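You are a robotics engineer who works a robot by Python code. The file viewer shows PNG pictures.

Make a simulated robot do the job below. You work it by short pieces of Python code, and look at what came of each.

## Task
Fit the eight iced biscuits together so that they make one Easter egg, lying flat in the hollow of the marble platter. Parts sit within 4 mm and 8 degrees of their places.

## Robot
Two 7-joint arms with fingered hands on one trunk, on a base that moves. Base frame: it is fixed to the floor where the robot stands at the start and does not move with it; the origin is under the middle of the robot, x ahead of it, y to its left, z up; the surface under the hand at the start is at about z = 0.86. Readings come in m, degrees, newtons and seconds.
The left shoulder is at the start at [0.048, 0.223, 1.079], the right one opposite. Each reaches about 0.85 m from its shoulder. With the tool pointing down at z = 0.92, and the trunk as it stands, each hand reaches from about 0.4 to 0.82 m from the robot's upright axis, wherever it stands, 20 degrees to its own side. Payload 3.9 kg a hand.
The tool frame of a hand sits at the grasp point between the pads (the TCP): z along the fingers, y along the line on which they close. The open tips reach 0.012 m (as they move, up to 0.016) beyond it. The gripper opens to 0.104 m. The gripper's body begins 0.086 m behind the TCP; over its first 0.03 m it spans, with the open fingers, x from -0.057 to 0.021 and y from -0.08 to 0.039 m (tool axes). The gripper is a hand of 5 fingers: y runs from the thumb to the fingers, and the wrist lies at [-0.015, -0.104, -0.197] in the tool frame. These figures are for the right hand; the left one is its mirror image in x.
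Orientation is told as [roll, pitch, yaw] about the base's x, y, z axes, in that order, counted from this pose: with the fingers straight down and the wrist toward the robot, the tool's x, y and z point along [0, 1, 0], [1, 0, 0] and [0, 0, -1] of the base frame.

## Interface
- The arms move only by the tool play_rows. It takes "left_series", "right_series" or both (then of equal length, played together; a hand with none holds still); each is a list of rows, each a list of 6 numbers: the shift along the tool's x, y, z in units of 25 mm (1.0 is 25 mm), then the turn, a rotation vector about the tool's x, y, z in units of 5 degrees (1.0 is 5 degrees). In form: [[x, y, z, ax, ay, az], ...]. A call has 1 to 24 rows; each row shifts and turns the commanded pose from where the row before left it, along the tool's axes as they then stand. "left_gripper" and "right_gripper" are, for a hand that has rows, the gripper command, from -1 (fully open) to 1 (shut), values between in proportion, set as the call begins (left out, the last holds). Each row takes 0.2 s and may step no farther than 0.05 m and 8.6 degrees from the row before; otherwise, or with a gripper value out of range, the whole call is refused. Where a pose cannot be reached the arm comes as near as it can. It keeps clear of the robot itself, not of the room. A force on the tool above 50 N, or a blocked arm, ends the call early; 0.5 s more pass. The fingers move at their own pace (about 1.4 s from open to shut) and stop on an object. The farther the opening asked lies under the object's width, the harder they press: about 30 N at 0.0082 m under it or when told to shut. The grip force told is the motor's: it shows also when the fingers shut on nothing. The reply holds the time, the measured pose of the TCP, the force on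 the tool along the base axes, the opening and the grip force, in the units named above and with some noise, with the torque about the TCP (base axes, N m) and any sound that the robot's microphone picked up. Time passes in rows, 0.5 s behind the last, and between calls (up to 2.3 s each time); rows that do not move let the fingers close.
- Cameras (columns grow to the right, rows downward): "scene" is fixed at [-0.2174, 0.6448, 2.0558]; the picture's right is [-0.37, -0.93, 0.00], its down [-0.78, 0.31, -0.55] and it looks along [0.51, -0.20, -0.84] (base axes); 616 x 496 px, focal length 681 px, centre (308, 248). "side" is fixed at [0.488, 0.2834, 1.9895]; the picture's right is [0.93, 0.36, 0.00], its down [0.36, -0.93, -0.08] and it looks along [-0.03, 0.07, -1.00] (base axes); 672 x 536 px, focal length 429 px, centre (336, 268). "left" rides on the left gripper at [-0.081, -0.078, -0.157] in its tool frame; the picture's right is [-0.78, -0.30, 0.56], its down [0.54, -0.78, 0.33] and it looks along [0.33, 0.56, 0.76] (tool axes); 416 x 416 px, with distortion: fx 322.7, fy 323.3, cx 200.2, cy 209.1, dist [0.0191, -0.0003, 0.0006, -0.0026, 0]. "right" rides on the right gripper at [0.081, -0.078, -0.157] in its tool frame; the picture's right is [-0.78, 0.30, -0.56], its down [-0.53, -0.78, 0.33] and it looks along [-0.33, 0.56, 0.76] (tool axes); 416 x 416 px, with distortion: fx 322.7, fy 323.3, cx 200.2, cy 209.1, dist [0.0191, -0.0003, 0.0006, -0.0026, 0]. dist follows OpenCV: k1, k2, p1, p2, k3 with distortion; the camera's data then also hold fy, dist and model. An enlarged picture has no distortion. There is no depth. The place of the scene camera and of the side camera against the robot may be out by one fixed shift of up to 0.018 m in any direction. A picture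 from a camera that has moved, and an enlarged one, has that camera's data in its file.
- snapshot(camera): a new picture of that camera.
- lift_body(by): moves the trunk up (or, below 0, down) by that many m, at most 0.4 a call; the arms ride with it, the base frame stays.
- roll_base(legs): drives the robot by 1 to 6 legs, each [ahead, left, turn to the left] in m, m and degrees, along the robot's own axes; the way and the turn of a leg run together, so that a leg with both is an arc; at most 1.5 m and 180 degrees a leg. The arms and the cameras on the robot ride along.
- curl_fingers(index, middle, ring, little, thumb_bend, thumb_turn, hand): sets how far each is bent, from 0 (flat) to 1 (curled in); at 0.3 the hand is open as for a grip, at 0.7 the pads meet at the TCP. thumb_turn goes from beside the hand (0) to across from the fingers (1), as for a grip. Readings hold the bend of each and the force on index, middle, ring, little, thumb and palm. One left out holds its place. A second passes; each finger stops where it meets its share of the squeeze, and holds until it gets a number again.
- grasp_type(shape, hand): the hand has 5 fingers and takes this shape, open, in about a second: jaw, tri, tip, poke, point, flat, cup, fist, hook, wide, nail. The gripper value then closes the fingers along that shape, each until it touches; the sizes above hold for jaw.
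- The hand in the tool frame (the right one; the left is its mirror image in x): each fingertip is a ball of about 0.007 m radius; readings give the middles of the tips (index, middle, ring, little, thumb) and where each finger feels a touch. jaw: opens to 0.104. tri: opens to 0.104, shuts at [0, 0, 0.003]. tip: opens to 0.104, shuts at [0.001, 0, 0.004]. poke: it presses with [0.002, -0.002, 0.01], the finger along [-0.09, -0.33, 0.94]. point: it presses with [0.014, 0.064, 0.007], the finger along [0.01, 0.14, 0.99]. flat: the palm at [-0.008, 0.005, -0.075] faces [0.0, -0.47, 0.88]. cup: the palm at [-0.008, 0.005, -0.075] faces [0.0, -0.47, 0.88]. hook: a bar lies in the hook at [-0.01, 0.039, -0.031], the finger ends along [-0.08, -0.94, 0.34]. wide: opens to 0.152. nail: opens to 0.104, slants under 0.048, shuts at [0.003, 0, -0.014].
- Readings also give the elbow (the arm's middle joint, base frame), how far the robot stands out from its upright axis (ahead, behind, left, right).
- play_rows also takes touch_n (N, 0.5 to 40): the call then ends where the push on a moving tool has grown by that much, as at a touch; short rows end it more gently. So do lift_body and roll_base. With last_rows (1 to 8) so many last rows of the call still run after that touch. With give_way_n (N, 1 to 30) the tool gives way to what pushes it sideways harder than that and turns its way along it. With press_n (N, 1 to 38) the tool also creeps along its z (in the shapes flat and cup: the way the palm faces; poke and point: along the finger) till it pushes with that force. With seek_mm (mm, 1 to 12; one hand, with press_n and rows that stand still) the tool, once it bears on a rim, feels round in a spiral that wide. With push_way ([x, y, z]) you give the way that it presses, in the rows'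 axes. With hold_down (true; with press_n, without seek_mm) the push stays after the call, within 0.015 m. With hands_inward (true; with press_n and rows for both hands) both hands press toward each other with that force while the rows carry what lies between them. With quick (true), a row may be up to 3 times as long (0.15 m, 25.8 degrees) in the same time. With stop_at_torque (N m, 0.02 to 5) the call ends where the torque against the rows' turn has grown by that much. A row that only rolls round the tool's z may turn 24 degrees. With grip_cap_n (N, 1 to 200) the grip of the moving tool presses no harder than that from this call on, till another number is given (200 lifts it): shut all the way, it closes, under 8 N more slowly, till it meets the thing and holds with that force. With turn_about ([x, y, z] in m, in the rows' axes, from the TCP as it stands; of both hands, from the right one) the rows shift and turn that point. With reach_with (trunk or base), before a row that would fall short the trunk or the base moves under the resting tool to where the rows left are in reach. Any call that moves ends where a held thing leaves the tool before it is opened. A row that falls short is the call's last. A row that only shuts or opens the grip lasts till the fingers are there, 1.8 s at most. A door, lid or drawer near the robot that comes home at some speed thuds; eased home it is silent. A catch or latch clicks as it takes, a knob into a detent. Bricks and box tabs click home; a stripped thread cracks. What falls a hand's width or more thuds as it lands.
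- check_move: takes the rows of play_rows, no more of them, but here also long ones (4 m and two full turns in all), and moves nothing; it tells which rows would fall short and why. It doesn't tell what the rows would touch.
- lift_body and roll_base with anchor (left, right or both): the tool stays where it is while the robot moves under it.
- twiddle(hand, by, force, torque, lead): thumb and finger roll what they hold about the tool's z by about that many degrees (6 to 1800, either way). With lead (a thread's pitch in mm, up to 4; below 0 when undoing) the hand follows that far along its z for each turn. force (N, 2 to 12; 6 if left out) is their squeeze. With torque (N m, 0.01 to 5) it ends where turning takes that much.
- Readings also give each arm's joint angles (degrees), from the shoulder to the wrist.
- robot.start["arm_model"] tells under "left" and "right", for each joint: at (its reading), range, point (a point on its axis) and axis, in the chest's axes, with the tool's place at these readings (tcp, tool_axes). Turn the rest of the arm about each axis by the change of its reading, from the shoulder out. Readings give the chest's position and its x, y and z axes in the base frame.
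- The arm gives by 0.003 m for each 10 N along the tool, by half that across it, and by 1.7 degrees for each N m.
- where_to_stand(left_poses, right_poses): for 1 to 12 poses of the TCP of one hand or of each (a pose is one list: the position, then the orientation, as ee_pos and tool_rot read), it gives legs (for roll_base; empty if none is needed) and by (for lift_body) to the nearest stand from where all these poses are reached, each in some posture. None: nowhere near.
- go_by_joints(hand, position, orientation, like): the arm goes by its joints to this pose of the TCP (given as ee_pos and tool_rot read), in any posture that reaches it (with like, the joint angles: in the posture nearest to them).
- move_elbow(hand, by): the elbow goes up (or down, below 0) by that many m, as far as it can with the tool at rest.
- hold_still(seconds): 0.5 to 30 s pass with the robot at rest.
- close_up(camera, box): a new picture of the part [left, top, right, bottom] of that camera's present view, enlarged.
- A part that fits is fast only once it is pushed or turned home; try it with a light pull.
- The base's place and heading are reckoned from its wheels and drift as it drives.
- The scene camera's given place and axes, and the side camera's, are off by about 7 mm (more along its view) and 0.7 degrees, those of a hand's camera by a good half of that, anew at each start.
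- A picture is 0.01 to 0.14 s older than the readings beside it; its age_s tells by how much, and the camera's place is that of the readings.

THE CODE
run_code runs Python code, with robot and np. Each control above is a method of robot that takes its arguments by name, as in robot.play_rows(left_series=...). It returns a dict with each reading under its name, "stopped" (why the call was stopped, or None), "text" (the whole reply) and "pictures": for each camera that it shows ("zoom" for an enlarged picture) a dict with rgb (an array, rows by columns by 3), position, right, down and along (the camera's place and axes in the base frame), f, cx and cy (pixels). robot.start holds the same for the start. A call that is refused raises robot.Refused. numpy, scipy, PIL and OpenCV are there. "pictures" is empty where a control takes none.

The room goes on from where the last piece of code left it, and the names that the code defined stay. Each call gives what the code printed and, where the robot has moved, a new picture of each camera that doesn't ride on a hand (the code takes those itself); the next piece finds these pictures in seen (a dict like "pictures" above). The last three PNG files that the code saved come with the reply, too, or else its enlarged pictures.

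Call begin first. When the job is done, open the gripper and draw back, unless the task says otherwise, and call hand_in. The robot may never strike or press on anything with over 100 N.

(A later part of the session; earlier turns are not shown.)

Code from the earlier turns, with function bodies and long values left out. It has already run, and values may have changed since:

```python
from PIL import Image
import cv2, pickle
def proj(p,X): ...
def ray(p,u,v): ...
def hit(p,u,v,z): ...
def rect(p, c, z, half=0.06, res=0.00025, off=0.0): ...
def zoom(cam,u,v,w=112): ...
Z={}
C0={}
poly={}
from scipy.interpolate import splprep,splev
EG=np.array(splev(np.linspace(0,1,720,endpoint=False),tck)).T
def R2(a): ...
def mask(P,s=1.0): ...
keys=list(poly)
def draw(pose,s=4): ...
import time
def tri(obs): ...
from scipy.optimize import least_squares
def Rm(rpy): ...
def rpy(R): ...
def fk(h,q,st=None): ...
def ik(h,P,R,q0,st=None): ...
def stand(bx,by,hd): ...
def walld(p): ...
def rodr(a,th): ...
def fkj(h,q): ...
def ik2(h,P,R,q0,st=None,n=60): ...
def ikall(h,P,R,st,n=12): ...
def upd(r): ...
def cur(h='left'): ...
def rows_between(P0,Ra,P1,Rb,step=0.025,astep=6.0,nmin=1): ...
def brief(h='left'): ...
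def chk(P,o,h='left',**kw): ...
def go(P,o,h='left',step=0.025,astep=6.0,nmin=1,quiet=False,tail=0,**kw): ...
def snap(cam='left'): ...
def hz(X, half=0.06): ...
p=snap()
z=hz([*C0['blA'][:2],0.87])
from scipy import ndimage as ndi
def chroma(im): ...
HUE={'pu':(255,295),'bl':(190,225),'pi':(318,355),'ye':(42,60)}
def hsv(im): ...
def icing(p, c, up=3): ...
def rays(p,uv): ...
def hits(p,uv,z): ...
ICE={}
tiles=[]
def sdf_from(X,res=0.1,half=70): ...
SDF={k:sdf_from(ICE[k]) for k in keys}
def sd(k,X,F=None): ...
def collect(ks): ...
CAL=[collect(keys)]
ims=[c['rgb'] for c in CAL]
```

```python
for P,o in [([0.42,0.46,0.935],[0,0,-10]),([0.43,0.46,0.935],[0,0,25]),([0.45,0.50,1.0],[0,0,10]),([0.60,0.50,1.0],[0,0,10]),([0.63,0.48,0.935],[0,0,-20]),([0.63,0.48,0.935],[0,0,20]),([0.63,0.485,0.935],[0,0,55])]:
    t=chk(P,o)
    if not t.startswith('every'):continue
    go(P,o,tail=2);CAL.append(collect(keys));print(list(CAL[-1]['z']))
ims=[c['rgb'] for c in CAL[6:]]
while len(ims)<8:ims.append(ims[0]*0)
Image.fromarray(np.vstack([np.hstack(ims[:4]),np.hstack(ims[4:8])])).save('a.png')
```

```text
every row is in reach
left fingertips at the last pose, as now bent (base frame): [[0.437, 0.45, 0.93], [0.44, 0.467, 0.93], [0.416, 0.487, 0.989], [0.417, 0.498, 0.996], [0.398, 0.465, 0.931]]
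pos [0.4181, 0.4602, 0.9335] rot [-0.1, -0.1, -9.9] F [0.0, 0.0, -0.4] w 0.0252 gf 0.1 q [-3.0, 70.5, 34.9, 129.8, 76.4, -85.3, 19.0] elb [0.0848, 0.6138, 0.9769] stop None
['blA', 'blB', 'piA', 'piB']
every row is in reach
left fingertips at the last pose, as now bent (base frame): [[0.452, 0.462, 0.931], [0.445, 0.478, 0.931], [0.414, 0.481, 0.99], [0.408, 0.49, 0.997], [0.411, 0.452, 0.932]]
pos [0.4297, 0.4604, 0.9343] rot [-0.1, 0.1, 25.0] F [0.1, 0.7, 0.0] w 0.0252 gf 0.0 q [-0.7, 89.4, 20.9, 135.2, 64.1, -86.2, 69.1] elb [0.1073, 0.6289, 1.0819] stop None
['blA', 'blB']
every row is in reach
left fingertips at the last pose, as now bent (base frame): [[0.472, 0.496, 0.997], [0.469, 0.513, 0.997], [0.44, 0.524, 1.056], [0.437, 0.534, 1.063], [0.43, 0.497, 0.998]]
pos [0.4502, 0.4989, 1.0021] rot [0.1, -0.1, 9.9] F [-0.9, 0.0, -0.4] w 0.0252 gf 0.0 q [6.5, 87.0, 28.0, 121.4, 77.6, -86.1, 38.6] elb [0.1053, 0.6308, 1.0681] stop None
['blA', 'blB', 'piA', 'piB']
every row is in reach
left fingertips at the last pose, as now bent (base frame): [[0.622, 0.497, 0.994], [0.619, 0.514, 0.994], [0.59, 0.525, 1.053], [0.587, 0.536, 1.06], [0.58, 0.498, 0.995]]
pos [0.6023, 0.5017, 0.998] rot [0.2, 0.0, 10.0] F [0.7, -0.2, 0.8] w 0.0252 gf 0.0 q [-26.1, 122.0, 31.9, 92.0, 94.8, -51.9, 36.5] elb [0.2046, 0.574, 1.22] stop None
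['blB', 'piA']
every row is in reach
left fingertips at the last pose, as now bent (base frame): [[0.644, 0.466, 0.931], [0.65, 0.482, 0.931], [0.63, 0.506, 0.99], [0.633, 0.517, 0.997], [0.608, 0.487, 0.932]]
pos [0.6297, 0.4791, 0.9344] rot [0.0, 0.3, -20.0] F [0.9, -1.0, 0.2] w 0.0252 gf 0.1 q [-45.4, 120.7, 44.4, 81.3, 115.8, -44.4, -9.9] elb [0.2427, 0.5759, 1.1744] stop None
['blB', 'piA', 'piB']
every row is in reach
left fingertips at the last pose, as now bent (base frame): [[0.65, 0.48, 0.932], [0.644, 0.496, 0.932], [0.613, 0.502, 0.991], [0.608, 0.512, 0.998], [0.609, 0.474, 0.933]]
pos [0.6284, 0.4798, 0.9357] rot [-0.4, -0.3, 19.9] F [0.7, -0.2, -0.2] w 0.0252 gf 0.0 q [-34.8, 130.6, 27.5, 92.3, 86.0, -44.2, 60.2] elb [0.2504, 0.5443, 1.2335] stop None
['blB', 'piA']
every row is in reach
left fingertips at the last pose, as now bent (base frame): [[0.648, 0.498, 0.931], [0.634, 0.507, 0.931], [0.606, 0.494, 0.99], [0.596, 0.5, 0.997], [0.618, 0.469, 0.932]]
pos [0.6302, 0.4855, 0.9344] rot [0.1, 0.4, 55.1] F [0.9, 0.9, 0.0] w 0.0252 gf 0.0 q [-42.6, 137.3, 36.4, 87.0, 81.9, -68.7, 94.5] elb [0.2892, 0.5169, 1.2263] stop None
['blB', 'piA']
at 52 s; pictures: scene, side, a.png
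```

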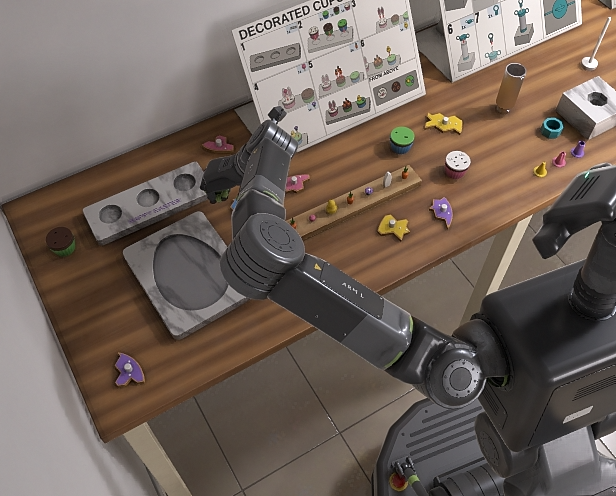

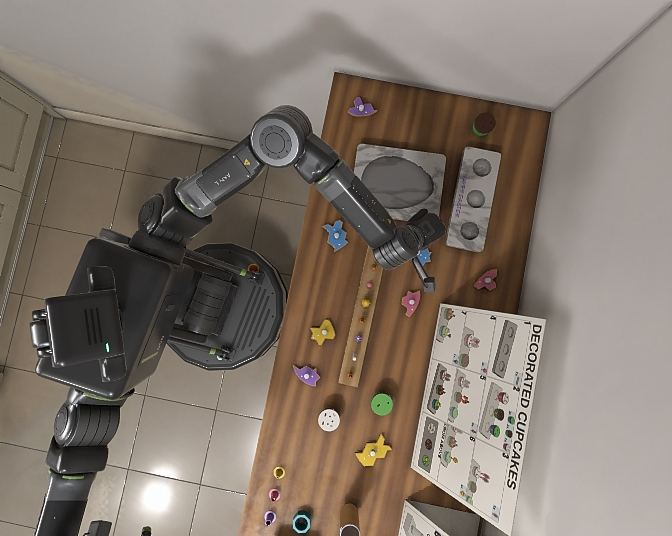

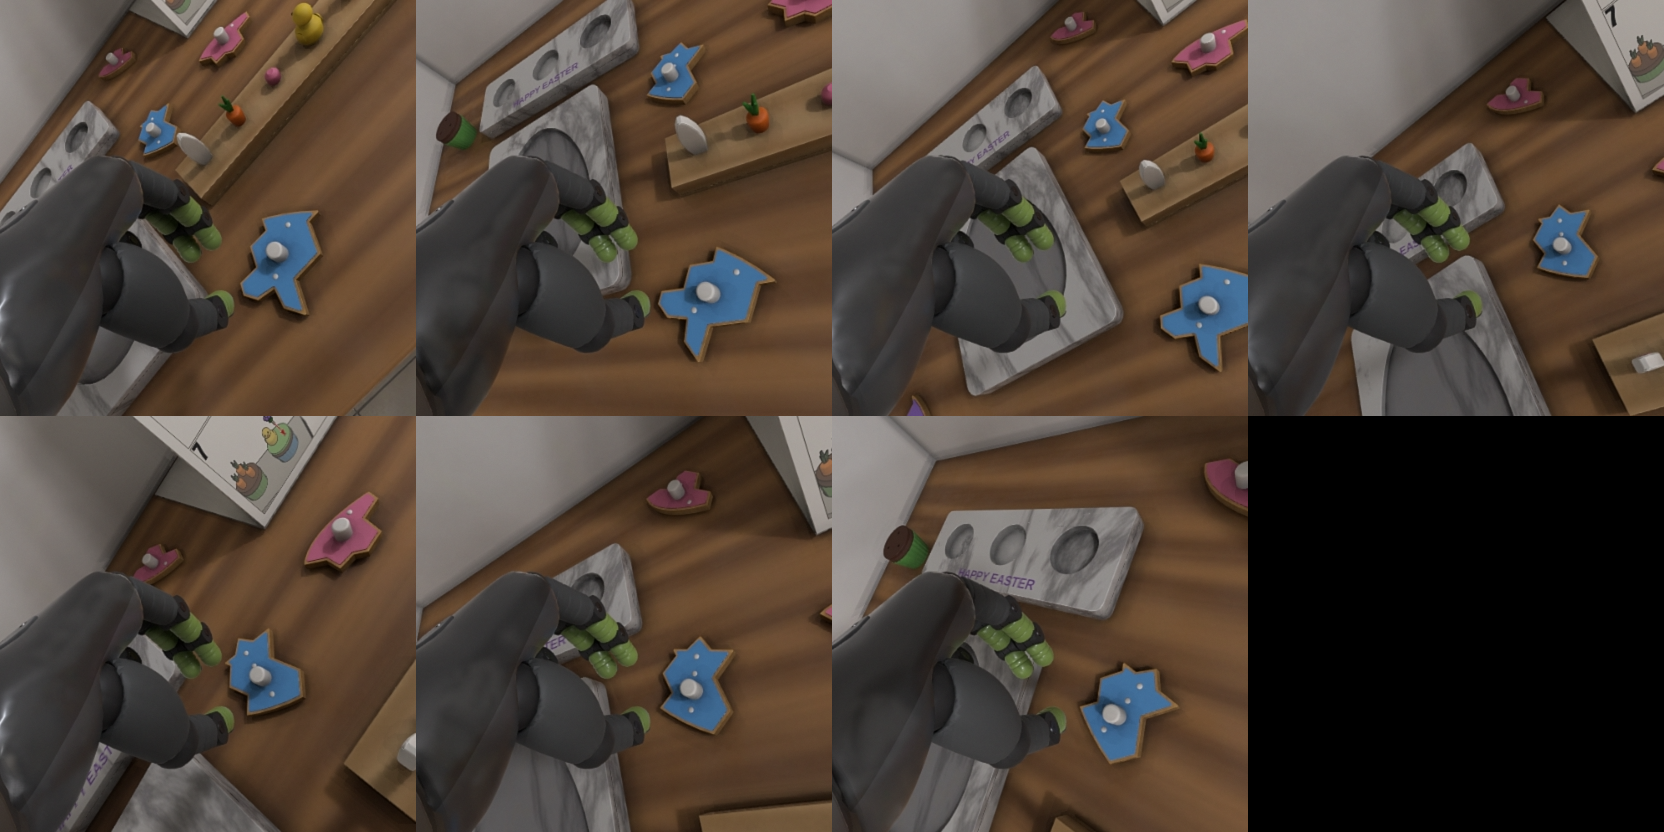

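```python
def corr(p,he):
    # apply a mount correction (camera axes): rotvec (rad), shift (m)
    Rc=np.stack([p['right'],p['down'],p['along']],1)
    U,_,Vt=np.linalg.svd(Rc);Rc=U@Vt
    Rn=Rc@cv2.Rodrigues(np.array(he[:3],float))[0]
    q=dict(p);q['right'],q['down'],q['along']=Rn.T;q['position']=p['position']+Rc@np.array(he[3:6]);return q
def fit2d(k,X,x0,search=True,sc=1.0,rng_t=16,rng_a=12):
    # X: world xy in mm; x0=(x mm,y mm,deg)
    def res(x): return sd(k,((X-x[:2])@R2(np.radians(x[2])))/sc)
    x=np.array(x0,float)
    if search:
        Xs=X[::max(1,len(X)//80)];best=None
        g=np.arange(-rng_t,rng_t+1,2.);G=np.stack(np.meshgrid(g,g),-1).reshape(-1,2)
        for a in np.arange(-rng_a,rng_a+1,3.):
            Q=((Xs[None]-x[:2]-G[:,None])@R2(np.radians(x[2]+a)))/sc
            c=np.minimum(abs(sd(k,Q.reshape(-1,2))),3).reshape(len(G),-1).mean(1)
            i=c.argmin()
            if best is None or c[i]<best[0]:best=(c[i],np.r_[x[:2]+G[i],x[2]+a])
        x=best[1]
    for fs in (1.0,0.3):
        x=least_squares(res,x,loss='cauchy',f_scale=fs,diff_step=None,x_scale=1,jac='3-point').x
    return x,res(x)
OBS=[]
for i,c in enumerate(CAL):
    for k,z in c['z'].items():
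        uv,m=icing(z,k[:2])
        if len(uv)<150:continue
        X=hits(z,uv,0.87)[:,:2]*1000
        ok=np.linalg.norm(X-C0[k][:2]*1000,axis=1)<65;uv=uv[ok];X=X[ok]
        if len(uv)<150:continue
        x,e=fit2d(k,X,[*C0[k][:2]*1000,0],rng_t=24)
        print(i,k,len(uv),(x-[*C0[k][:2]*1000,0]).round(1),np.median(abs(e)).round(2),'dist',np.linalg.norm(z['position']-C0[k]).round(2))
        OBS.append(dict(i=i,k=k,p=z,uv=uv[abs(e)<2.5],x=x))
```

```text
0 blB 580 [-10.6 -15.1  -0.6] 0.87 dist 0.38
0 piA 480 [-19.3 -17.6  -1.4] 0.18 dist 0.51
1 blB 577 [ -9.3 -15.5  -3. ] 0.49 dist 0.29
1 piA 465 [-20.6 -18.2  -2.1] 0.27 dist 0.42
2 blB 558 [ -7.5 -14.9  -3.1] 0.48 dist 0.29
2 piA 234 [-17.4 -18.1  -1.1] 0.18 dist 0.42
2 piB 466 [-13.6 -10.6  -2.1] 0.25 dist 0.33
3 blB 637 [-10.3 -16.9  -0.9] 0.57 dist 0.3
4 blB 349 [ -9.9 -14.6  -2.5] 0.38 dist 0.38
4 piA 240 [-17.7 -17.7  -1.8] 0.2 dist 0.53
4 piB 432 [-14.7 -11.3  -1. ] 0.25 dist 0.42
5 blA 653 [ -5.1 -12.2  -0.9] 0.65 dist 0.28
5 piA 363 [-21.2 -19.8  -2.1] 0.18 dist 0.57
5 piB 410 [-17.9 -12.4  -1.5] 0.19 dist 0.45
6 blA 672 [ -6.  -13.5  -0.8] 0.64 dist 0.25
6 blB 487 [-16.6 -18.5  -1.5] 0.68 dist 0.39
6 piA 358 [-27.5 -20.8  -2. ] 0.14 dist 0.56
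6 piB 408 [-22.  -12.5  -1.5] 0.33 dist 0.41
7 blA 734 [ -3.8 -14.5  -0.9] 0.61 dist 0.24
7 blB 508 [-13.8 -19.5  -3.5] 0.69 dist 0.35
8 blA 654 [ -3.4 -11.6  -0.9] 0.51 dist 0.29
8 blB 539 [-12.1 -16.3  -0.7] 0.8 dist 0.39
8 piA 430 [-21.5 -18.2  -1.4] 0.16 dist 0.54
8 piB 516 [-16.2 -10.   -2.6] 0.41 dist 0.41
9 blB 592 [ -6.8 -15.9  -2.7] 0.46 dist 0.31
9 piA 482 [-16.1 -18.7  -2.1] 0.25 dist 0.42
10 blB 581 [ -6.3 -17.   -2.8] 0.47 dist 0.25
10 piA 342 [-15.8 -19.5  -1.3] 0.12 dist 0.38
10 piB 489 [-11.7 -12.9  -1.9] 0.18 dist 0.28
11 blB 567 [ -6.4 -17.9  -3.3] 0.54 dist 0.25
11 piA 452 [-17.7 -21.   -2.9] 0.27 dist 0.35
12 blB 629 [ -4.9 -18.   -3. ] 0.43 dist 0.24
12 piA 209 [-17.6 -24.2   0.2] 0.08 dist 0.3
at 52 s; pictures: none, as the robot has not moved
```

```python
ks=['blA','blB','piA','piB']
def ba_res(v,obs,perview=False,split=False):
    he=np.r_[v[:3]/1000,v[3:6]/1000];zi=v[6]/1000;sc=1+v[7]/1000;off={'bl':v[8],'pi':v[9]}
    out=[]
    for o in obs:
        j=ks.index(o['k']);x=v[10+3*j:13+3*j]
        p=corr(o['p'],he)
        if perview:
            w=v[22+6*o['i']:28+6*o['i']];p=corr(p,w/1000)
        X=hits(p,o['uv'][::4],zi)[:,:2]*1000
        d=np.linalg.norm(p['position']-C0[o['k']])
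        out.append((sd(o['k'],((X-x[:2])@R2(np.radians(x[2])))/sc)-off[o['k'][:2]])*(0.25/d)**2)
    if split:return out
    if perview:out.append(v[22:]*np.tile([1/1.5,1/1.5,1/1.5,1/0.3,1/0.3,1/0.3],len(CAL))*0.5)
    return np.concatenate(out)
v0=np.r_[np.zeros(6),870,0,0,0,np.concatenate([np.mean([o['x'] for o in OBS if o['k']==k],0) for k in ks])]
def nj(f,v,h=0.02):
    f0=f(v);return np.stack([(f(v+h*np.eye(len(v))[i])-f0)/h for i in range(len(v))],1)
def solve(f,v,fs=0.4,n=40):
    return least_squares(f,v,jac=lambda v:nj(f,v),loss='soft_l1',f_scale=fs,max_nfev=n).x
v1=solve(lambda v:ba_res(v,OBS),v0,1.0)
print(v1.round(2))
print([(o['i'],o['k'],float(np.median(abs(e)).round(2))) for o,e in zip(OBS,ba_res(v1,OBS,split=True))])
tiles=[]
for o in [o for o in OBS if o['k'][:2]=='bl'][-8:]:
    j=ks.index(o['k']);x=v1[10+3*j:13+3*j];p=corr(o['p'],v1[:6]/1000)
    im=rect(p,x[:2]/1000,v1[6]/1000,0.06,0.0003,off=0.5).copy()
    for q in ICE[o['k']]@R2(np.radians(x[2])).T*(1+v1[7]/1000): im[int(200-q[1]/0.3),int(200+q[0]/0.3)]=(0,255,0)
    for q in hits(p,o['uv'],v1[6]/1000)[:,:2]*1000-x[:2]: im[int(200-q[1]/0.3),int(200+q[0]/0.3)]=(255,0,0)
    tiles.append(im)
Image.fromarray(np.vstack([np.hstack(tiles[:4]),np.hstack(tiles[4:])])).save('a.png')
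```

```text
[ 3.924300e+02  6.492000e+01  6.835000e+01 -3.738460e+04 -2.227417e+04
 -5.113665e+04  6.818274e+04  6.956260e+04 -1.493000e+01 -1.384000e+01
  3.049200e+02  2.618000e+01 -2.924000e+01  1.951300e+02  3.596500e+02
 -2.902000e+01  6.142600e+02  4.326100e+02 -7.984000e+01  7.798800e+02
  1.916700e+02  2.619000e+01]
[(0, 'blB', 0.0), (0, 'piA', 0.0), (1, 'blB', 0.0), (1, 'piA', 0.0), (2, 'blB', 0.0), (2, 'piA', 0.0), (2, 'piB', 0.0), (3, 'blB', 0.0), (4, 'blB', 0.0), (4, 'piA', 0.0), (4, 'piB', 0.0), (5, 'blA', 0.0), (5, 'piA', 0.0), (5, 'piB', 0.0), (6, 'blA', 0.0), (6, 'blB', 0.0), (6, 'piA', 0.0), (6, 'piB', 0.0), (7, 'blA', 0.0), (7, 'blB', 0.0), (8, 'blA', 0.0), (8, 'blB', 0.0), (8, 'piA', 0.0), (8, 'piB', 0.0), (9, 'blB', 0.0), (9, 'piA', 0.0), (10, 'blB', 0.0), (10, 'piA', 0.0), (10, 'piB', 0.0), (11, 'blB', 0.0), (11, 'piA', 0.0), (12, 'blB', 0.0), (12, 'piA', 0.0)]
Traceback (most recent call last):
  File "code16", line 29, in <module>
    for q in ICE[o['k']]@R2(np.radians(x[2])).T*(1+v1[7]/1000): im[int(200-q[1]/0.3),int(200+q[0]/0.3)]=(0,255,0)
                                                                ~~^^^^^^^^^^^^^^^^^^^^^^^^^^^^^^^^^^^^^
IndexError: index -8299 is out of bounds for axis 0 with size 400
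at 52 s; pictures: none, as the robot has not moved
```

```python
def ba_res(v,obs,perview=False,split=False):
    he=np.r_[v[:3]/1000,v[3:6]/1000];zi=v[6]/1000;sc=1+v[7]/1000;off={'bl':v[8],'pi':v[9]}
    out=[]
    for o in obs:
        j=ks.index(o['k']);x=v[10+3*j:13+3*j]
        p=corr(o['p'],he)
        if perview:
            w=v[22+6*o['i']:28+6*o['i']];p=corr(p,w/1000)
        X=hits(p,o['uv'][::4],zi)[:,:2]*1000
        d=np.linalg.norm(o['p']['position']-C0[o['k']])
        out.append((sd(o['k'],((X-x[:2])@R2(np.radians(x[2])))/sc)*sc-off[o['k'][:2]])*(0.25/d)**1.5)
    if split:return out
    out.append(np.r_[v[:3]/10,v[3:6]/5,v[7]/20,v[8:10]]*0.3)
    if perview:out.append(v[22:]*np.tile([1/1.5,1/1.5,1/1.5,1/0.3,1/0.3,1/0.3],len(CAL))*0.5)
    return np.concatenate(out)
v1=solve(lambda v:ba_res(v,OBS),v0,1.0)
np.set_printoptions(suppress=True,linewidth=160)
print(v1.round(2))
print([(o['i'],o['k'],float(np.median(abs(e)).round(2))) for o,e in zip(OBS,ba_res(v1,OBS,split=True))])
def dots(im,Q,c,res=0.3):
    h=im.shape[0]/2;w=im.shape[1]/2
    for q in Q:
        a,b=int(h-q[1]/res),int(w+q[0]/res)
        if 0<=a<im.shape[0] and 0<=b<im.shape[1]:im[a,b]=c
tiles=[]
for o in [o for o in OBS if o['k'][:2]=='bl'][-8:]:
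    j=ks.index(o['k']);x=v1[10+3*j:13+3*j];p=corr(o['p'],v1[:6]/1000)
    im=rect(p,x[:2]/1000,v1[6]/1000,0.06,0.0003,off=0.5).copy()
    dots(im,ICE[o['k']]@R2(np.radians(x[2])).T*(1+v1[7]/1000),(0,255,0))
    dots(im,hits(p,o['uv'],v1[6]/1000)[:,:2]*1000-x[:2],(255,0,0))
    tiles.append(im)
Image.fromarray(np.vstack([np.hstack(tiles[:4]),np.hstack(tiles[4:])])).save('a.png')
```

```text
[  4.44   5.95  -4.9   12.9    8.54  15.42 838.46  -6.79   0.06   0.29 422.29 430.63  -0.99 636.32 458.19  -1.07 827.03 452.74  -1.15 665.14 330.35  -0.64]
[(0, 'blB', 0.11), (0, 'piA', 0.28), (1, 'blB', 0.49), (1, 'piA', 0.61), (2, 'blB', 0.25), (2, 'piA', 0.17), (2, 'piB', 0.5), (3, 'blB', 0.76), (4, 'blB', 0.1), (4, 'piA', 0.08), (4, 'piB', 0.12), (5, 'blA', 0.32), (5, 'piA', 0.09), (5, 'piB', 0.14), (6, 'blA', 0.31), (6, 'blB', 0.26), (6, 'piA', 0.17), (6, 'piB', 0.37), (7, 'blA', 0.32), (7, 'blB', 0.69), (8, 'blA', 0.37), (8, 'blB', 0.41), (8, 'piA', 0.2), (8, 'piB', 0.31), (9, 'blB', 0.16), (9, 'piA', 0.13), (10, 'blB', 0.35), (10, 'piA', 0.66), (10, 'piB', 0.5), (11, 'blB', 0.13), (11, 'piA', 0.14), (12, 'blB', 0.17), (12, 'piA', 0.17)]
at 52 s; pictures: a.png
```

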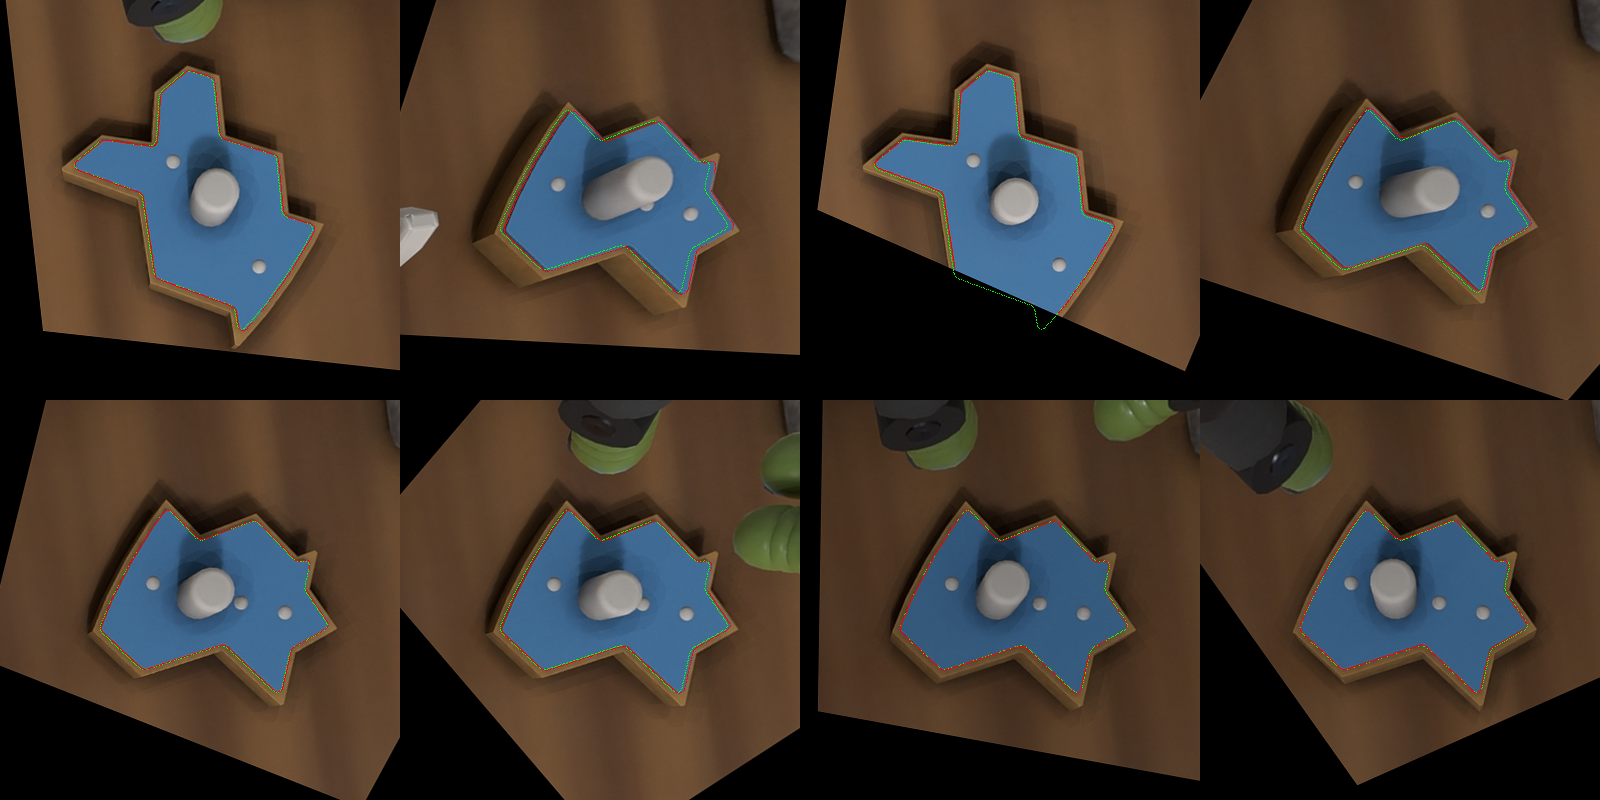

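```python
vz=np.array([0.556,0.331,0.762])
def f2(v): return np.r_[ba_res(v,OBS,perview=True),10*(v[3:6]@vz)]
v=np.r_[v1,np.zeros(6*len(CAL))];s_=v[3:6]@vz;v[3:6]-=s_*vz;v[6]+=s_
v2=solve(f2,v,0.3,12)
print(v2[:22].round(2));print(v2[22:].reshape(-1,6).round(2))
print([float(np.median(abs(e)).round(2)) for e in ba_res(v2,OBS,True,True)])
HE=v2[:6]/1000;ZI=v2[6]/1000;SC=1+v2[7]/1000
PV=[]
for P,o in [([0.58,0.56,1.0],[0,0,30]),([0.53,0.66,0.98],[0,0,30]),([0.54,0.66,0.98],[0,0,-10])]:
    t=chk(P,o)
    if not t.startswith('every'):continue
    go(P,o,tail=2);PV.append(hz([0.525,0.615,0.87],0.12))
Image.fromarray(np.hstack([cv2.resize(p['rgb'],(624,624),interpolation=cv2.INTER_CUBIC) for p in PV])).save('a.png')
```

```text
[  2.73   6.26  -5.27   0.75   0.85  -0.91 859.9   -8.27   0.07   0.28 422.29 430.68  -0.93 636.33 458.3   -0.98 826.84 452.98  -1.17 664.84 330.4   -0.76]
[[-1.47 -0.14 -0.11  0.02 -0.16  0.16]
 [ 1.84 -1.12  0.09 -0.11 -0.04 -0.1 ]
 [ 0.37  0.39 -2.   -0.02 -0.03 -0.62]
 [ 3.96 -1.46 -0.37 -0.02 -0.09  0.07]
 [ 0.31  0.23 -0.28  0.09 -0.   -0.02]
 [-0.21 -0.64  0.35 -0.04  0.01  0.66]
 [ 1.18  0.37  1.1  -0.18 -0.13 -0.03]
 [-1.84  0.19 -0.51  0.03  0.35  0.65]
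 [ 0.3   0.73  1.87  0.32  0.2  -0.19]
 [-0.56  0.35  0.61  0.03  0.06 -0.09]
 [-1.3   1.35  2.08  0.11  0.31  0.29]
 [-0.28 -0.4  -0.82 -0.02 -0.08 -0.12]
 [-0.46 -0.03 -1.16  0.01  0.05 -0.11]]
[0.03, 0.04, 0.05, 0.06, 0.05, 0.11, 0.07, 0.03, 0.04, 0.09, 0.04, 0.06, 0.1, 0.08, 0.05, 0.14, 0.11, 0.15, 0.06, 0.08, 0.03, 0.04, 0.05, 0.03, 0.04, 0.04, 0.05, 0.07, 0.11, 0.06, 0.04, 0.08, 0.08]
every row is in reach
left fingertips at the last pose, as now bent (base frame): [[0.601, 0.563, 0.997], [0.592, 0.578, 0.997], [0.561, 0.578, 1.056], [0.555, 0.587, 1.063], [0.561, 0.55, 0.998]]
pos [0.5803, 0.5612, 0.9992] rot [0.5, -0.3, 29.8] F [-1.0, 0.4, -0.2] w 0.0252 gf 0.0 q [-24.9, 116.6, 34.1, 92.6, 82.3, -63.8, 54.3] elb [0.1862, 0.5908, 1.2007] stop None
every row is in reach
left fingertips at the last pose, as now bent (base frame): [[0.55, 0.662, 0.978], [0.542, 0.676, 0.978], [0.51, 0.677, 1.037], [0.504, 0.686, 1.043], [0.511, 0.648, 0.979]]
pos [0.5285, 0.659, 0.9826] rot [-0.2, 0.2, 30.2] F [0.1, 0.0, 0.3] w 0.0252 gf 0.0 q [-14.5, 100.8, 30.0, 88.8, 78.5, -67.4, 37.4] elb [0.1308, 0.6206, 1.1383] stop None
every row is in reach
left fingertips at the last pose, as now bent (base frame): [[0.559, 0.648, 0.975], [0.562, 0.665, 0.975], [0.538, 0.685, 1.034], [0.539, 0.696, 1.041], [0.52, 0.663, 0.976]]
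pos [0.5415, 0.6587, 0.9779] rot [0.0, 0.1, -9.9] F [-0.2, 0.3, -0.5] w 0.0252 gf 0.1 q [-24.4, 103.3, 35.3, 72.0, 113.5, -61.4, -22.9] elb [0.149, 0.6176, 1.1416] stop None
at 59 s; pictures: scene, side, a.png
```

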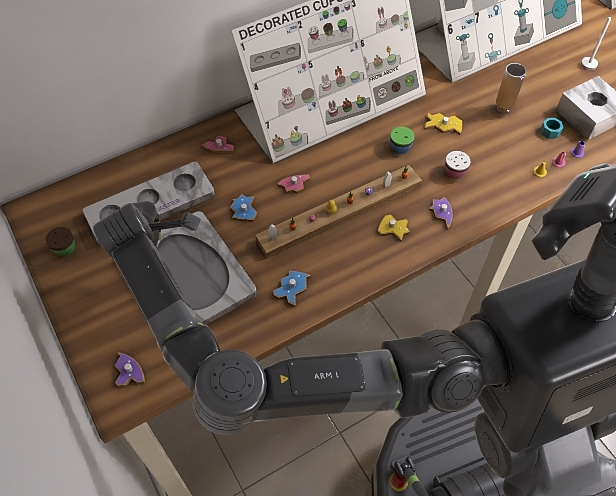

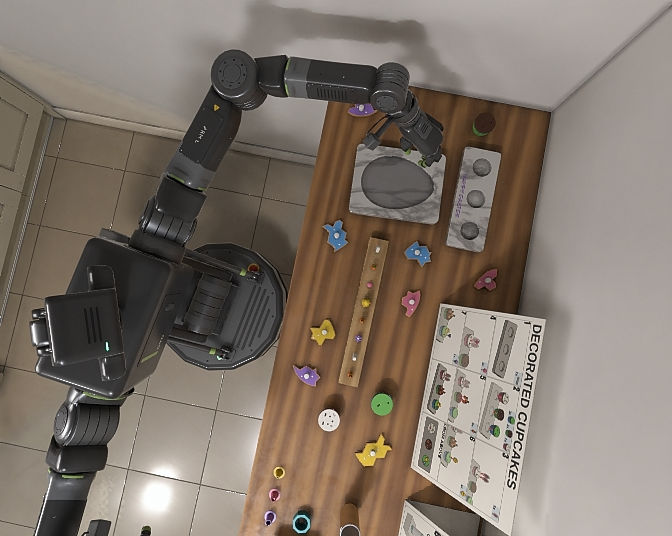

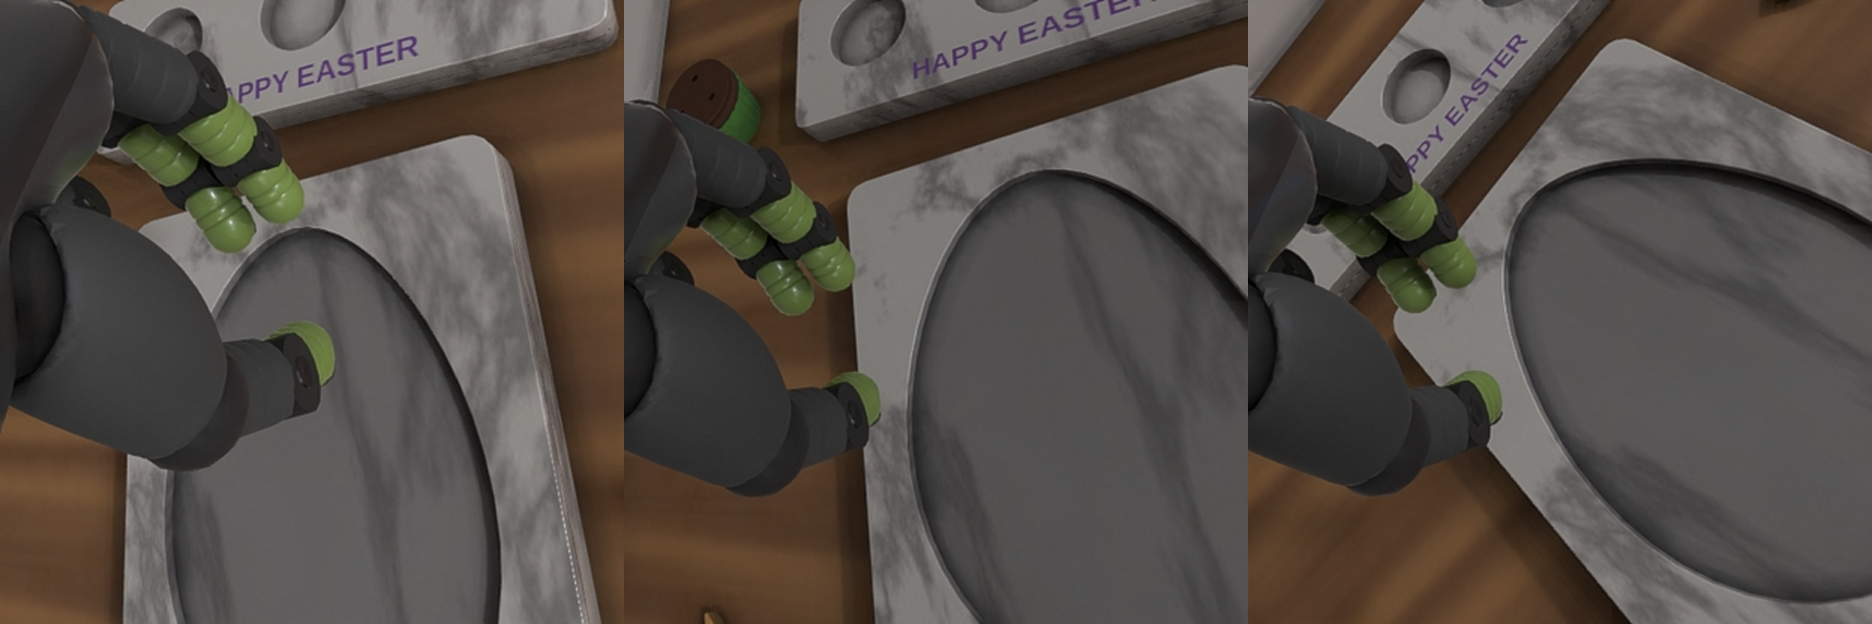

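```python
EW=lambda i:np.r_[np.array([0.525,0.614])+EG[i]/1000,0.866]
ims=[]
for ang in [0,60,120,250,300]:
    i=np.argmin(abs((np.degrees(np.arctan2(EG[:,1],EG[:,0]))-ang+180)%360-180))
    ims.append(hz(EW(i),0.02)['rgb'])
ims.append(hz([0.66,0.55,0.866],0.02)['rgb'])
Image.fromarray(np.vstack([np.hstack(ims[:3]),np.hstack(ims[3:])])).save('a.png')
tiles=[]
for p in [CAL[0],CAL[4]]+PV[1:]:
    tiles.append(rect(corr(p,HE),[0.525,0.614],0.866,(0.14,0.12),0.0004,off=0.5))
Image.fromarray(np.vstack([np.hstack(tiles[:2]),np.hstack(tiles[2:])])).save('b.png')
```

```text
at 59 s; pictures: a.png, b.png
```

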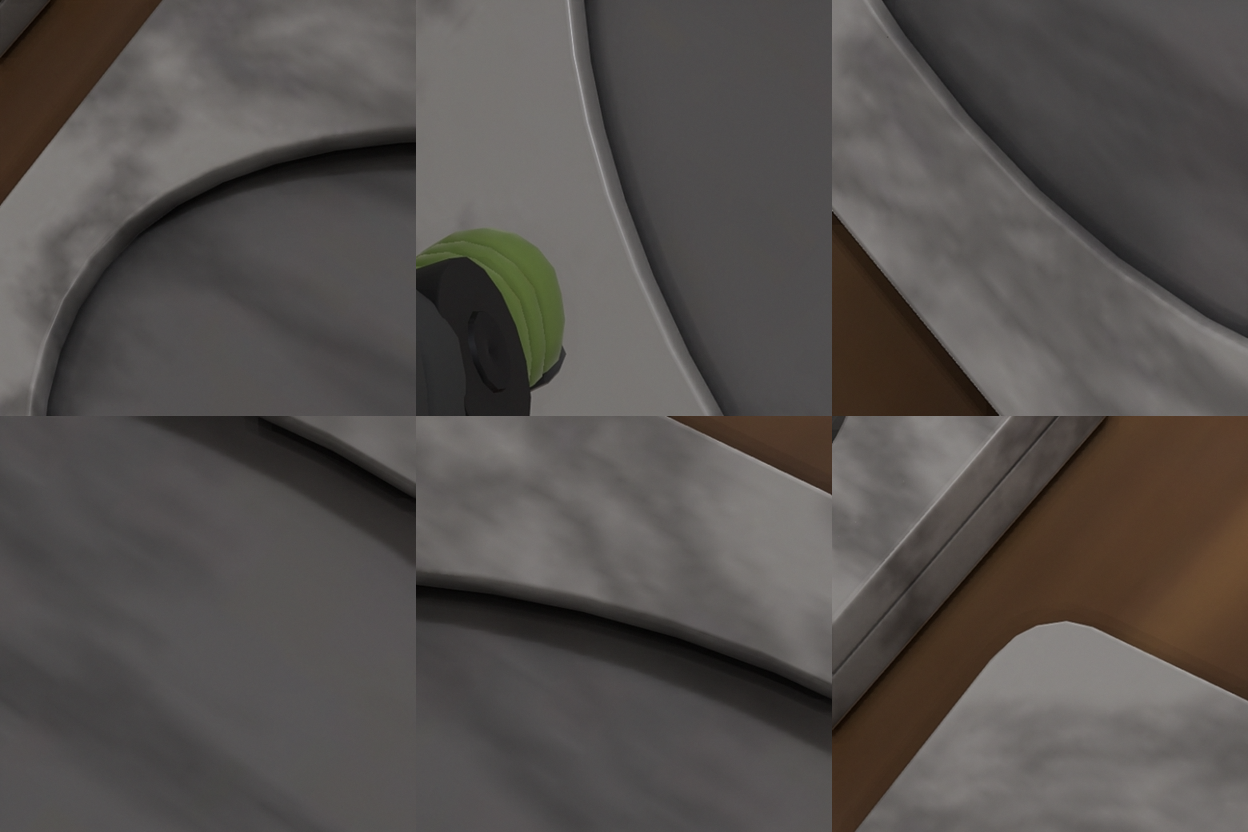

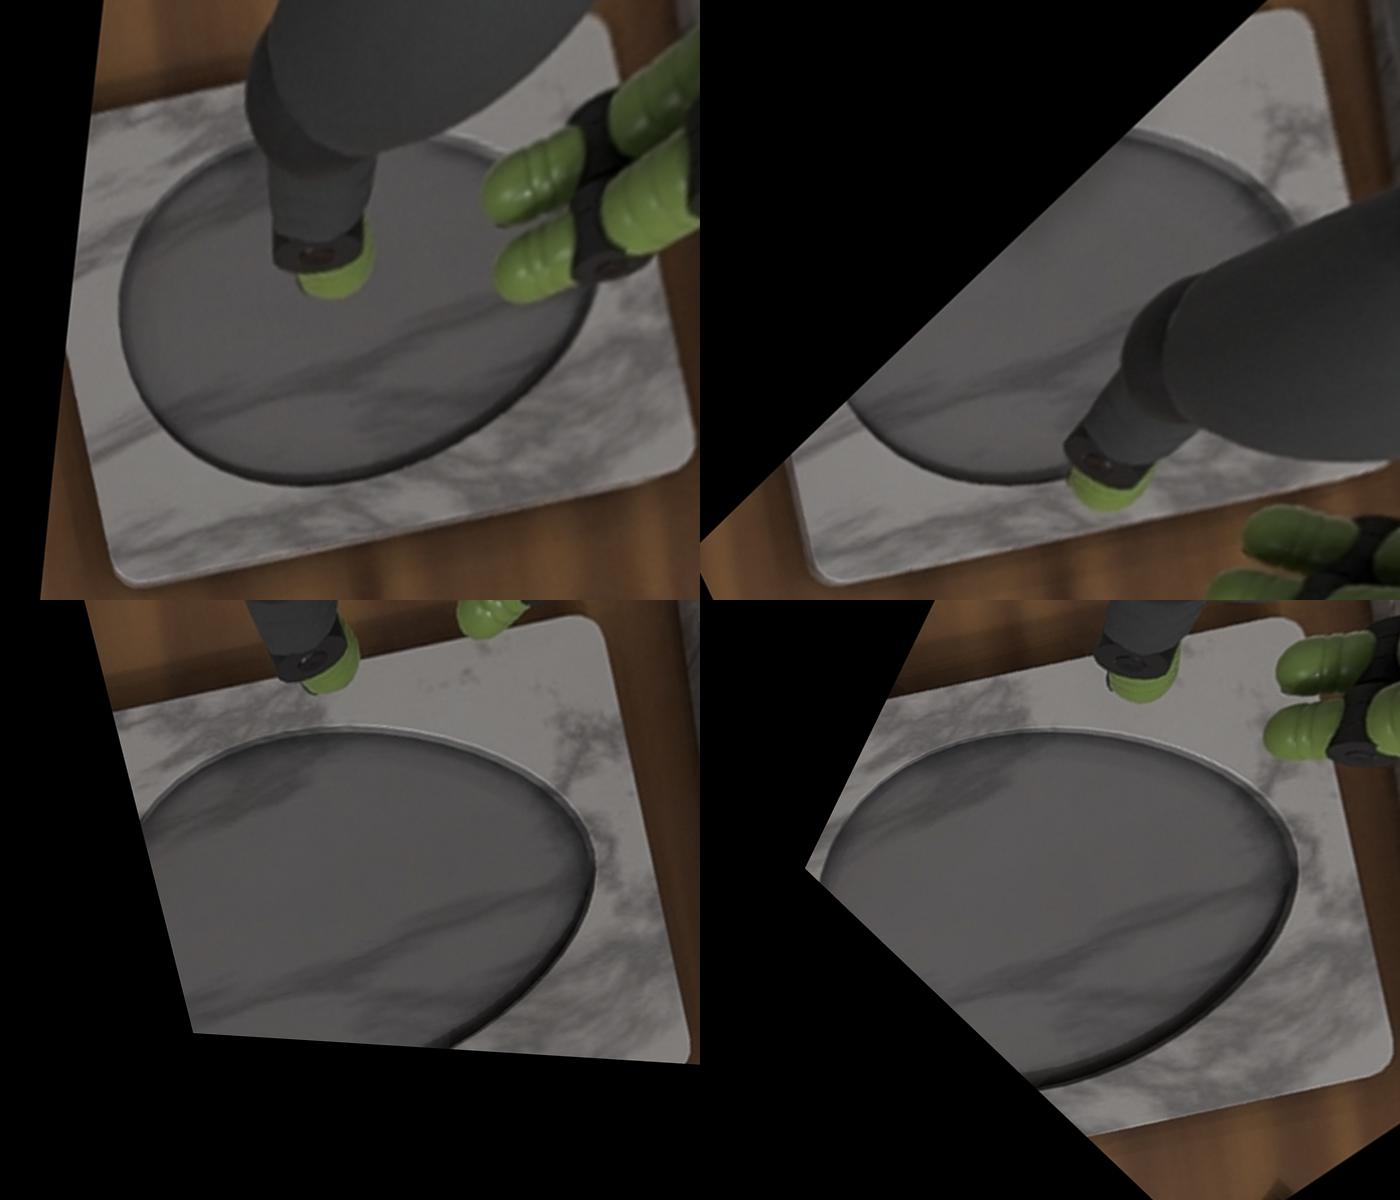

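```python
# icing models at true scale, re-derived through a corrected overhead camera
XP={k:v2[10+3*j:13+3*j] for j,k in enumerate(ks)}
UVS={k:icing(Z[k],k[:2])[0] for k in keys}
for k in keys:
    X=(hits(Z[k],UVS[k],0.87)[:,:2]-C0[k][:2])*1000;UVS[k]=UVS[k][np.linalg.norm(X,axis=1)<58]
def fs_(w):
    out=[]
    for k in ks:
        X=hits(corr(Z[k],w/1000),UVS[k][::3],ZI)[:,:2]*1000;x=XP[k]
        out.append(sd(k,((X-x[:2])@R2(np.radians(x[2])))/SC))
    return np.r_[np.concatenate(out),w*0.02]
w0=np.array([0,0,16,-10,15,20.])
def fs0(w): return np.r_[np.concatenate([hits(corr(Z[k],w/1000),UVS[k][::40],ZI)[:,:2].ravel()*1000-(ICE[k][::40]*SC@R2(np.radians(XP[k][2])).T+XP[k][:2]).ravel() for k in ks]),w*0.03]
ws=least_squares(fs0,w0).x;print(ws.round(1),np.abs(fs0(ws)[:-6]).mean(),np.abs(fs0(ws)[:-6]).max())
SE=ws/1000
def bp(im,mask,s1,s2):
    L=np.log(im.astype(np.float32).mean(-1)+5);m=mask.astype(np.float32)
    g=lambda a,s:cv2.GaussianBlur(a,(0,0),s)
    return (g(L*m,s1)/(g(m,s1)+1e-4)-g(L*m,s2)/(g(m,s2)+1e-4))*m
PC=np.array([0.525,0.614]);ZP=0.866
ref=rect(corr(Z['pl'],SE),PC,ZP,0.15,0.0003,off=0.5)
Image.fromarray(ref).save('a.png')
```

```text
[-2.6 -8.7 16.4 -0.4  8.4 17.4] 0.09171623200110317 0.32424684789612
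at 59 s; pictures: a.png
```

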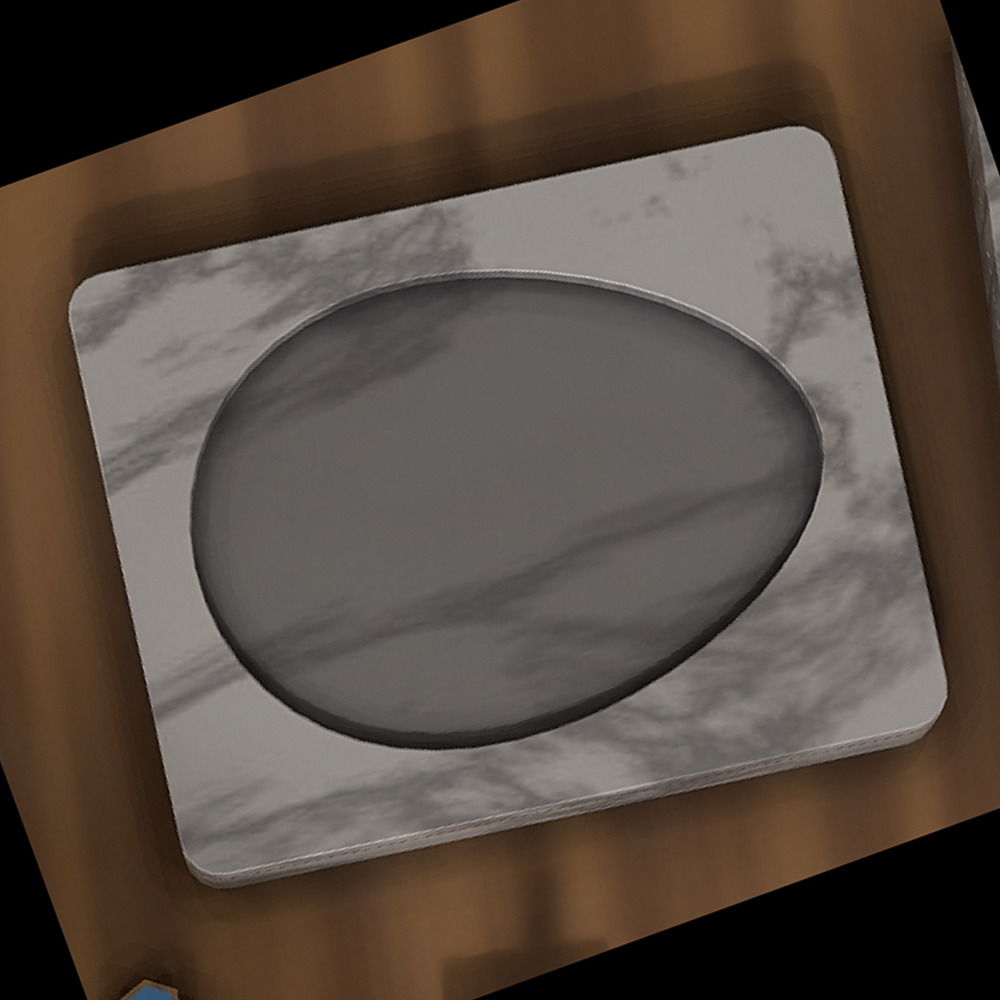

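```python
RES=0.3;NR=1000
def px2mm(q): return np.stack([(q[:,0]+.5-500)*RES,-(q[:,1]+.5-500)*RES],1)
def mm2px(X): return np.stack([X[:,0]/RES+500-.5,500-X[:,1]/RES-.5],1)
e0=np.array([(191,520),(197,470),(215,420),(250,368),(295,325),(360,288),(430,271),(500,269),(580,277),(650,293),(720,322),(778,361),(810,405),(823,455),(812,512),(782,567),(735,620),(670,671),(600,710),(520,738),(440,749),(360,738),(290,707),(238,657),(203,592)],float)
E=px2mm(e0)[::-1];tck,_=splprep(np.vstack([E,E[:1]]).T,s=1.0,per=1)
G=np.array(splev(np.linspace(0,1,360,endpoint=False),tck)).T
def normals(G):
    T=np.roll(G,-1,0)-np.roll(G,1,0);T/=np.linalg.norm(T,axis=1)[:,None];return np.stack([-T[:,1],T[:,0]],1)
Nn=normals(G);g=cv2.GaussianBlur(ref.astype(np.float32).mean(-1),(0,0),0.8)
ds=np.arange(-4,6,0.1)
prof=np.array([ndi.map_coordinates(g,mm2px(G+d*Nn).T[::-1],order=1) for d in ds])
prof=ndi.gaussian_filter1d(prof,1.5,axis=1,mode='wrap')
gr=np.gradient(prof,axis=0);w=(ds>-1.2)&(ds<1.3)
de=ds[w][gr[w].argmin(0)]
G1=G+de[:,None]*Nn
th=np.arctan2(G1[:,1],G1[:,0]);rr=np.linalg.norm(G1,axis=1)
B=lambda t:np.stack([np.ones_like(t)]+[f(n*t) for n in range(1,9) for f in (np.cos,np.sin)],1)
cf=least_squares(lambda c:B(th)@c-rr,np.linalg.lstsq(B(th),rr,rcond=None)[0],loss='cauchy',f_scale=0.2).x
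tt=np.linspace(0,2*np.pi,720,endpoint=False);RIM=(B(tt)@cf)[:,None]*np.stack([np.cos(tt),np.sin(tt)],1)
print('rim fit',np.percentile(abs(B(th)@cf-rr),[50,90,100]))
im=cv2.resize(np.clip(prof*1.4,0,255).astype(np.uint8),(1440,400),interpolation=cv2.INTER_CUBIC);im=np.dstack([im]*3)
dfit=de+(rr-B(th)@cf)
for i in range(360): cv2.circle(im,(i*4+2,int((dfit[i]+4)/0.1*4+2)),1,(255,0,0),-1)
Image.fromarray(im).save('a.png')
mt=np.zeros((NR,NR),np.uint8);cv2.fillPoly(mt,[np.array([(70,300),(90,277),(805,127),(830,145),(946,695),(925,720),(215,871),(188,850)],np.int32)],1)
mt=ndi.binary_erosion(mt,iterations=7)
mh=np.zeros((NR,NR),np.uint8);cv2.fillPoly(mh,[np.round(mm2px(RIM)).astype(np.int32)],1)
MT=mt&~ndi.binary_dilation(mh,iterations=7)
HP=np.array([(0,425),(80,385),(190,295),(255,300),(380,350),(420,410),(460,470),(462,510),(470,560),(482,590),(478,645),(395,690),(345,722),(205,675),(170,775),(130,832),(0,832)])/2
HM=np.zeros((416,416),np.uint8);cv2.fillPoly(HM,[np.round(HP).astype(np.int32)],1)
def grid_world(x,z,sc=1.0):
    u=(np.arange(NR)+.5-500)*RES;X,Y=np.meshgrid(u,-u)
    Q=np.stack([X,Y],-1)*sc@R2(np.radians(x[2])).T+x[:2]
    return np.dstack([Q/1000,np.full((NR,NR),z)])
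def warp(p,x,z,hand=True,sc=1.0):
    W=grid_world(x,z,sc);uv=(proj(p,W)-0.5).astype(np.float32)
    im=cv2.remap(p['rgb'],uv[...,0],uv[...,1],cv2.INTER_CUBIC)
    h,w=p['rgb'].shape[:2];ok=(uv[...,0]>2)&(uv[...,1]>2)&(uv[...,0]<w-3)&(uv[...,1]<h-3)
    if hand:
        q=dict(p);q.update(f=322.7,fy=323.3,cx=200.2,cy=209.1);q.pop('dist',None)
        uv=proj(q,W).astype(np.float32);ok&=cv2.remap(HM,uv[...,0],uv[...,1],cv2.INTER_NEAREST)==0
    return im,ok
def platter(p,x,z,hand=True,withscale=False,sig=((5,25),(2.5,12),(2.5,12)),extra=None):
    # pose (mm,mm,deg) of the platter seen in picture p on the plane z
    x=np.array(x,float);sc=1.0
    u=(np.arange(NR)+.5-500)*RES;X,Y=np.meshgrid(u,-u)
    for s1,s2 in sig:
        for it in range(3):
            im,ok=warp(p,x,z,hand,sc)
            H,Sa,V=hsv(cv2.GaussianBlur(im,(0,0),1.5))
            m=MT&ok&~(cv2.dilate(((Sa>0.22)|(V<0.17)).astype(np.uint8),np.ones((15,15),np.uint8))>0)
            if extra is not None:m&=~extra
            a=bp(ref,m,s1,s2);b=bp(im,m,s1,s2)
            mm=cv2.erode(m.astype(np.uint8),np.ones((7,7),np.uint8))>0
            if mm.sum()<3000:return None,dict(n=int(mm.sum()))
            gy,gx=np.gradient((a+b)/2);gx=gx[mm]/RES;gy=-gy[mm]/RES
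            J=[gx,gy,np.radians(-Y[mm]*gx+X[mm]*gy)]+([(X[mm]*gx+Y[mm]*gy)] if withscale else [])+[b[mm]]
            J=np.stack(J,1);e=(a-b)[mm];wt=np.ones(len(e))
            for _ in range(4):
                d=np.linalg.lstsq(J*wt[:,None],e*wt,rcond=None)[0];r_=e-J@d;s=1.5*np.median(abs(r_))+1e-5;wt=1/np.sqrt(1+(r_/(2*s))**2)
            x[:2]+=R2(np.radians(x[2]))@d[:2];x[2]+=d[2]
            if withscale:sc*=1+d[3]
            if abs(d[:3]).max()<0.03:break
    return x,dict(n=int(mm.sum()),cc=round(float(np.corrcoef(a[mm],b[mm])[0,1]),3),sc=round(sc,4))
t0=time.time()
for p in [CAL[0],CAL[1],CAL[3],CAL[4],CAL[8]]+PV:
    q=corr(p,HE);x,i=platter(q,[525,614,0],ZP,withscale=True)
    print(q['position'].round(3),x.round(2),i,'z from scale',round(q['position'][2]-(q['position'][2]-ZP)/i['sc'],4))
print(time.time()-t0)
```

```text
rim fit [0.05109925 0.14350963 0.45211258]
[0.438 0.459 1.187] [526.89 615.43  -0.11] {'n': 115221, 'cc': 0.994, 'sc': np.float64(1.0164)} z from scale 0.8712
[0.506 0.435 1.126] [524.74 616.04  -0.  ] {'n': 35903, 'cc': 0.987, 'sc': np.float64(1.017)} z from scale 0.8703
[0.602 0.406 1.158] [521.39 616.2    0.03] {'n': 57830, 'cc': 0.99, 'sc': np.float64(1.0188)} z from scale 0.8714
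[0.389 0.471 1.16 ] [528.06 616.08  -0.02] {'n': 62298, 'cc': 0.993, 'sc': np.float64(1.0201)} z from scale 0.8718
[0.387 0.407 1.159] [528.43 617.22   0.08] {'n': 81192, 'cc': 0.989, 'sc': np.float64(1.0171)} z from scale 0.8709
[0.551 0.45  1.156] [522.89 615.05   0.07] {'n': 63007, 'cc': 0.998, 'sc': np.float64(1.0156)} z from scale 0.8704
[0.501 0.55  1.141] [524.37 613.59  -0.07] {'n': 88895, 'cc': 0.997, 'sc': np.float64(1.0213)} z from scale 0.8717
[0.449 0.593 1.136] [525.93 612.94   0.02] {'n': 74685, 'cc': 0.997, 'sc': np.float64(1.019)} z from scale 0.871
32.93148922920227
at 59 s; pictures: a.png
```

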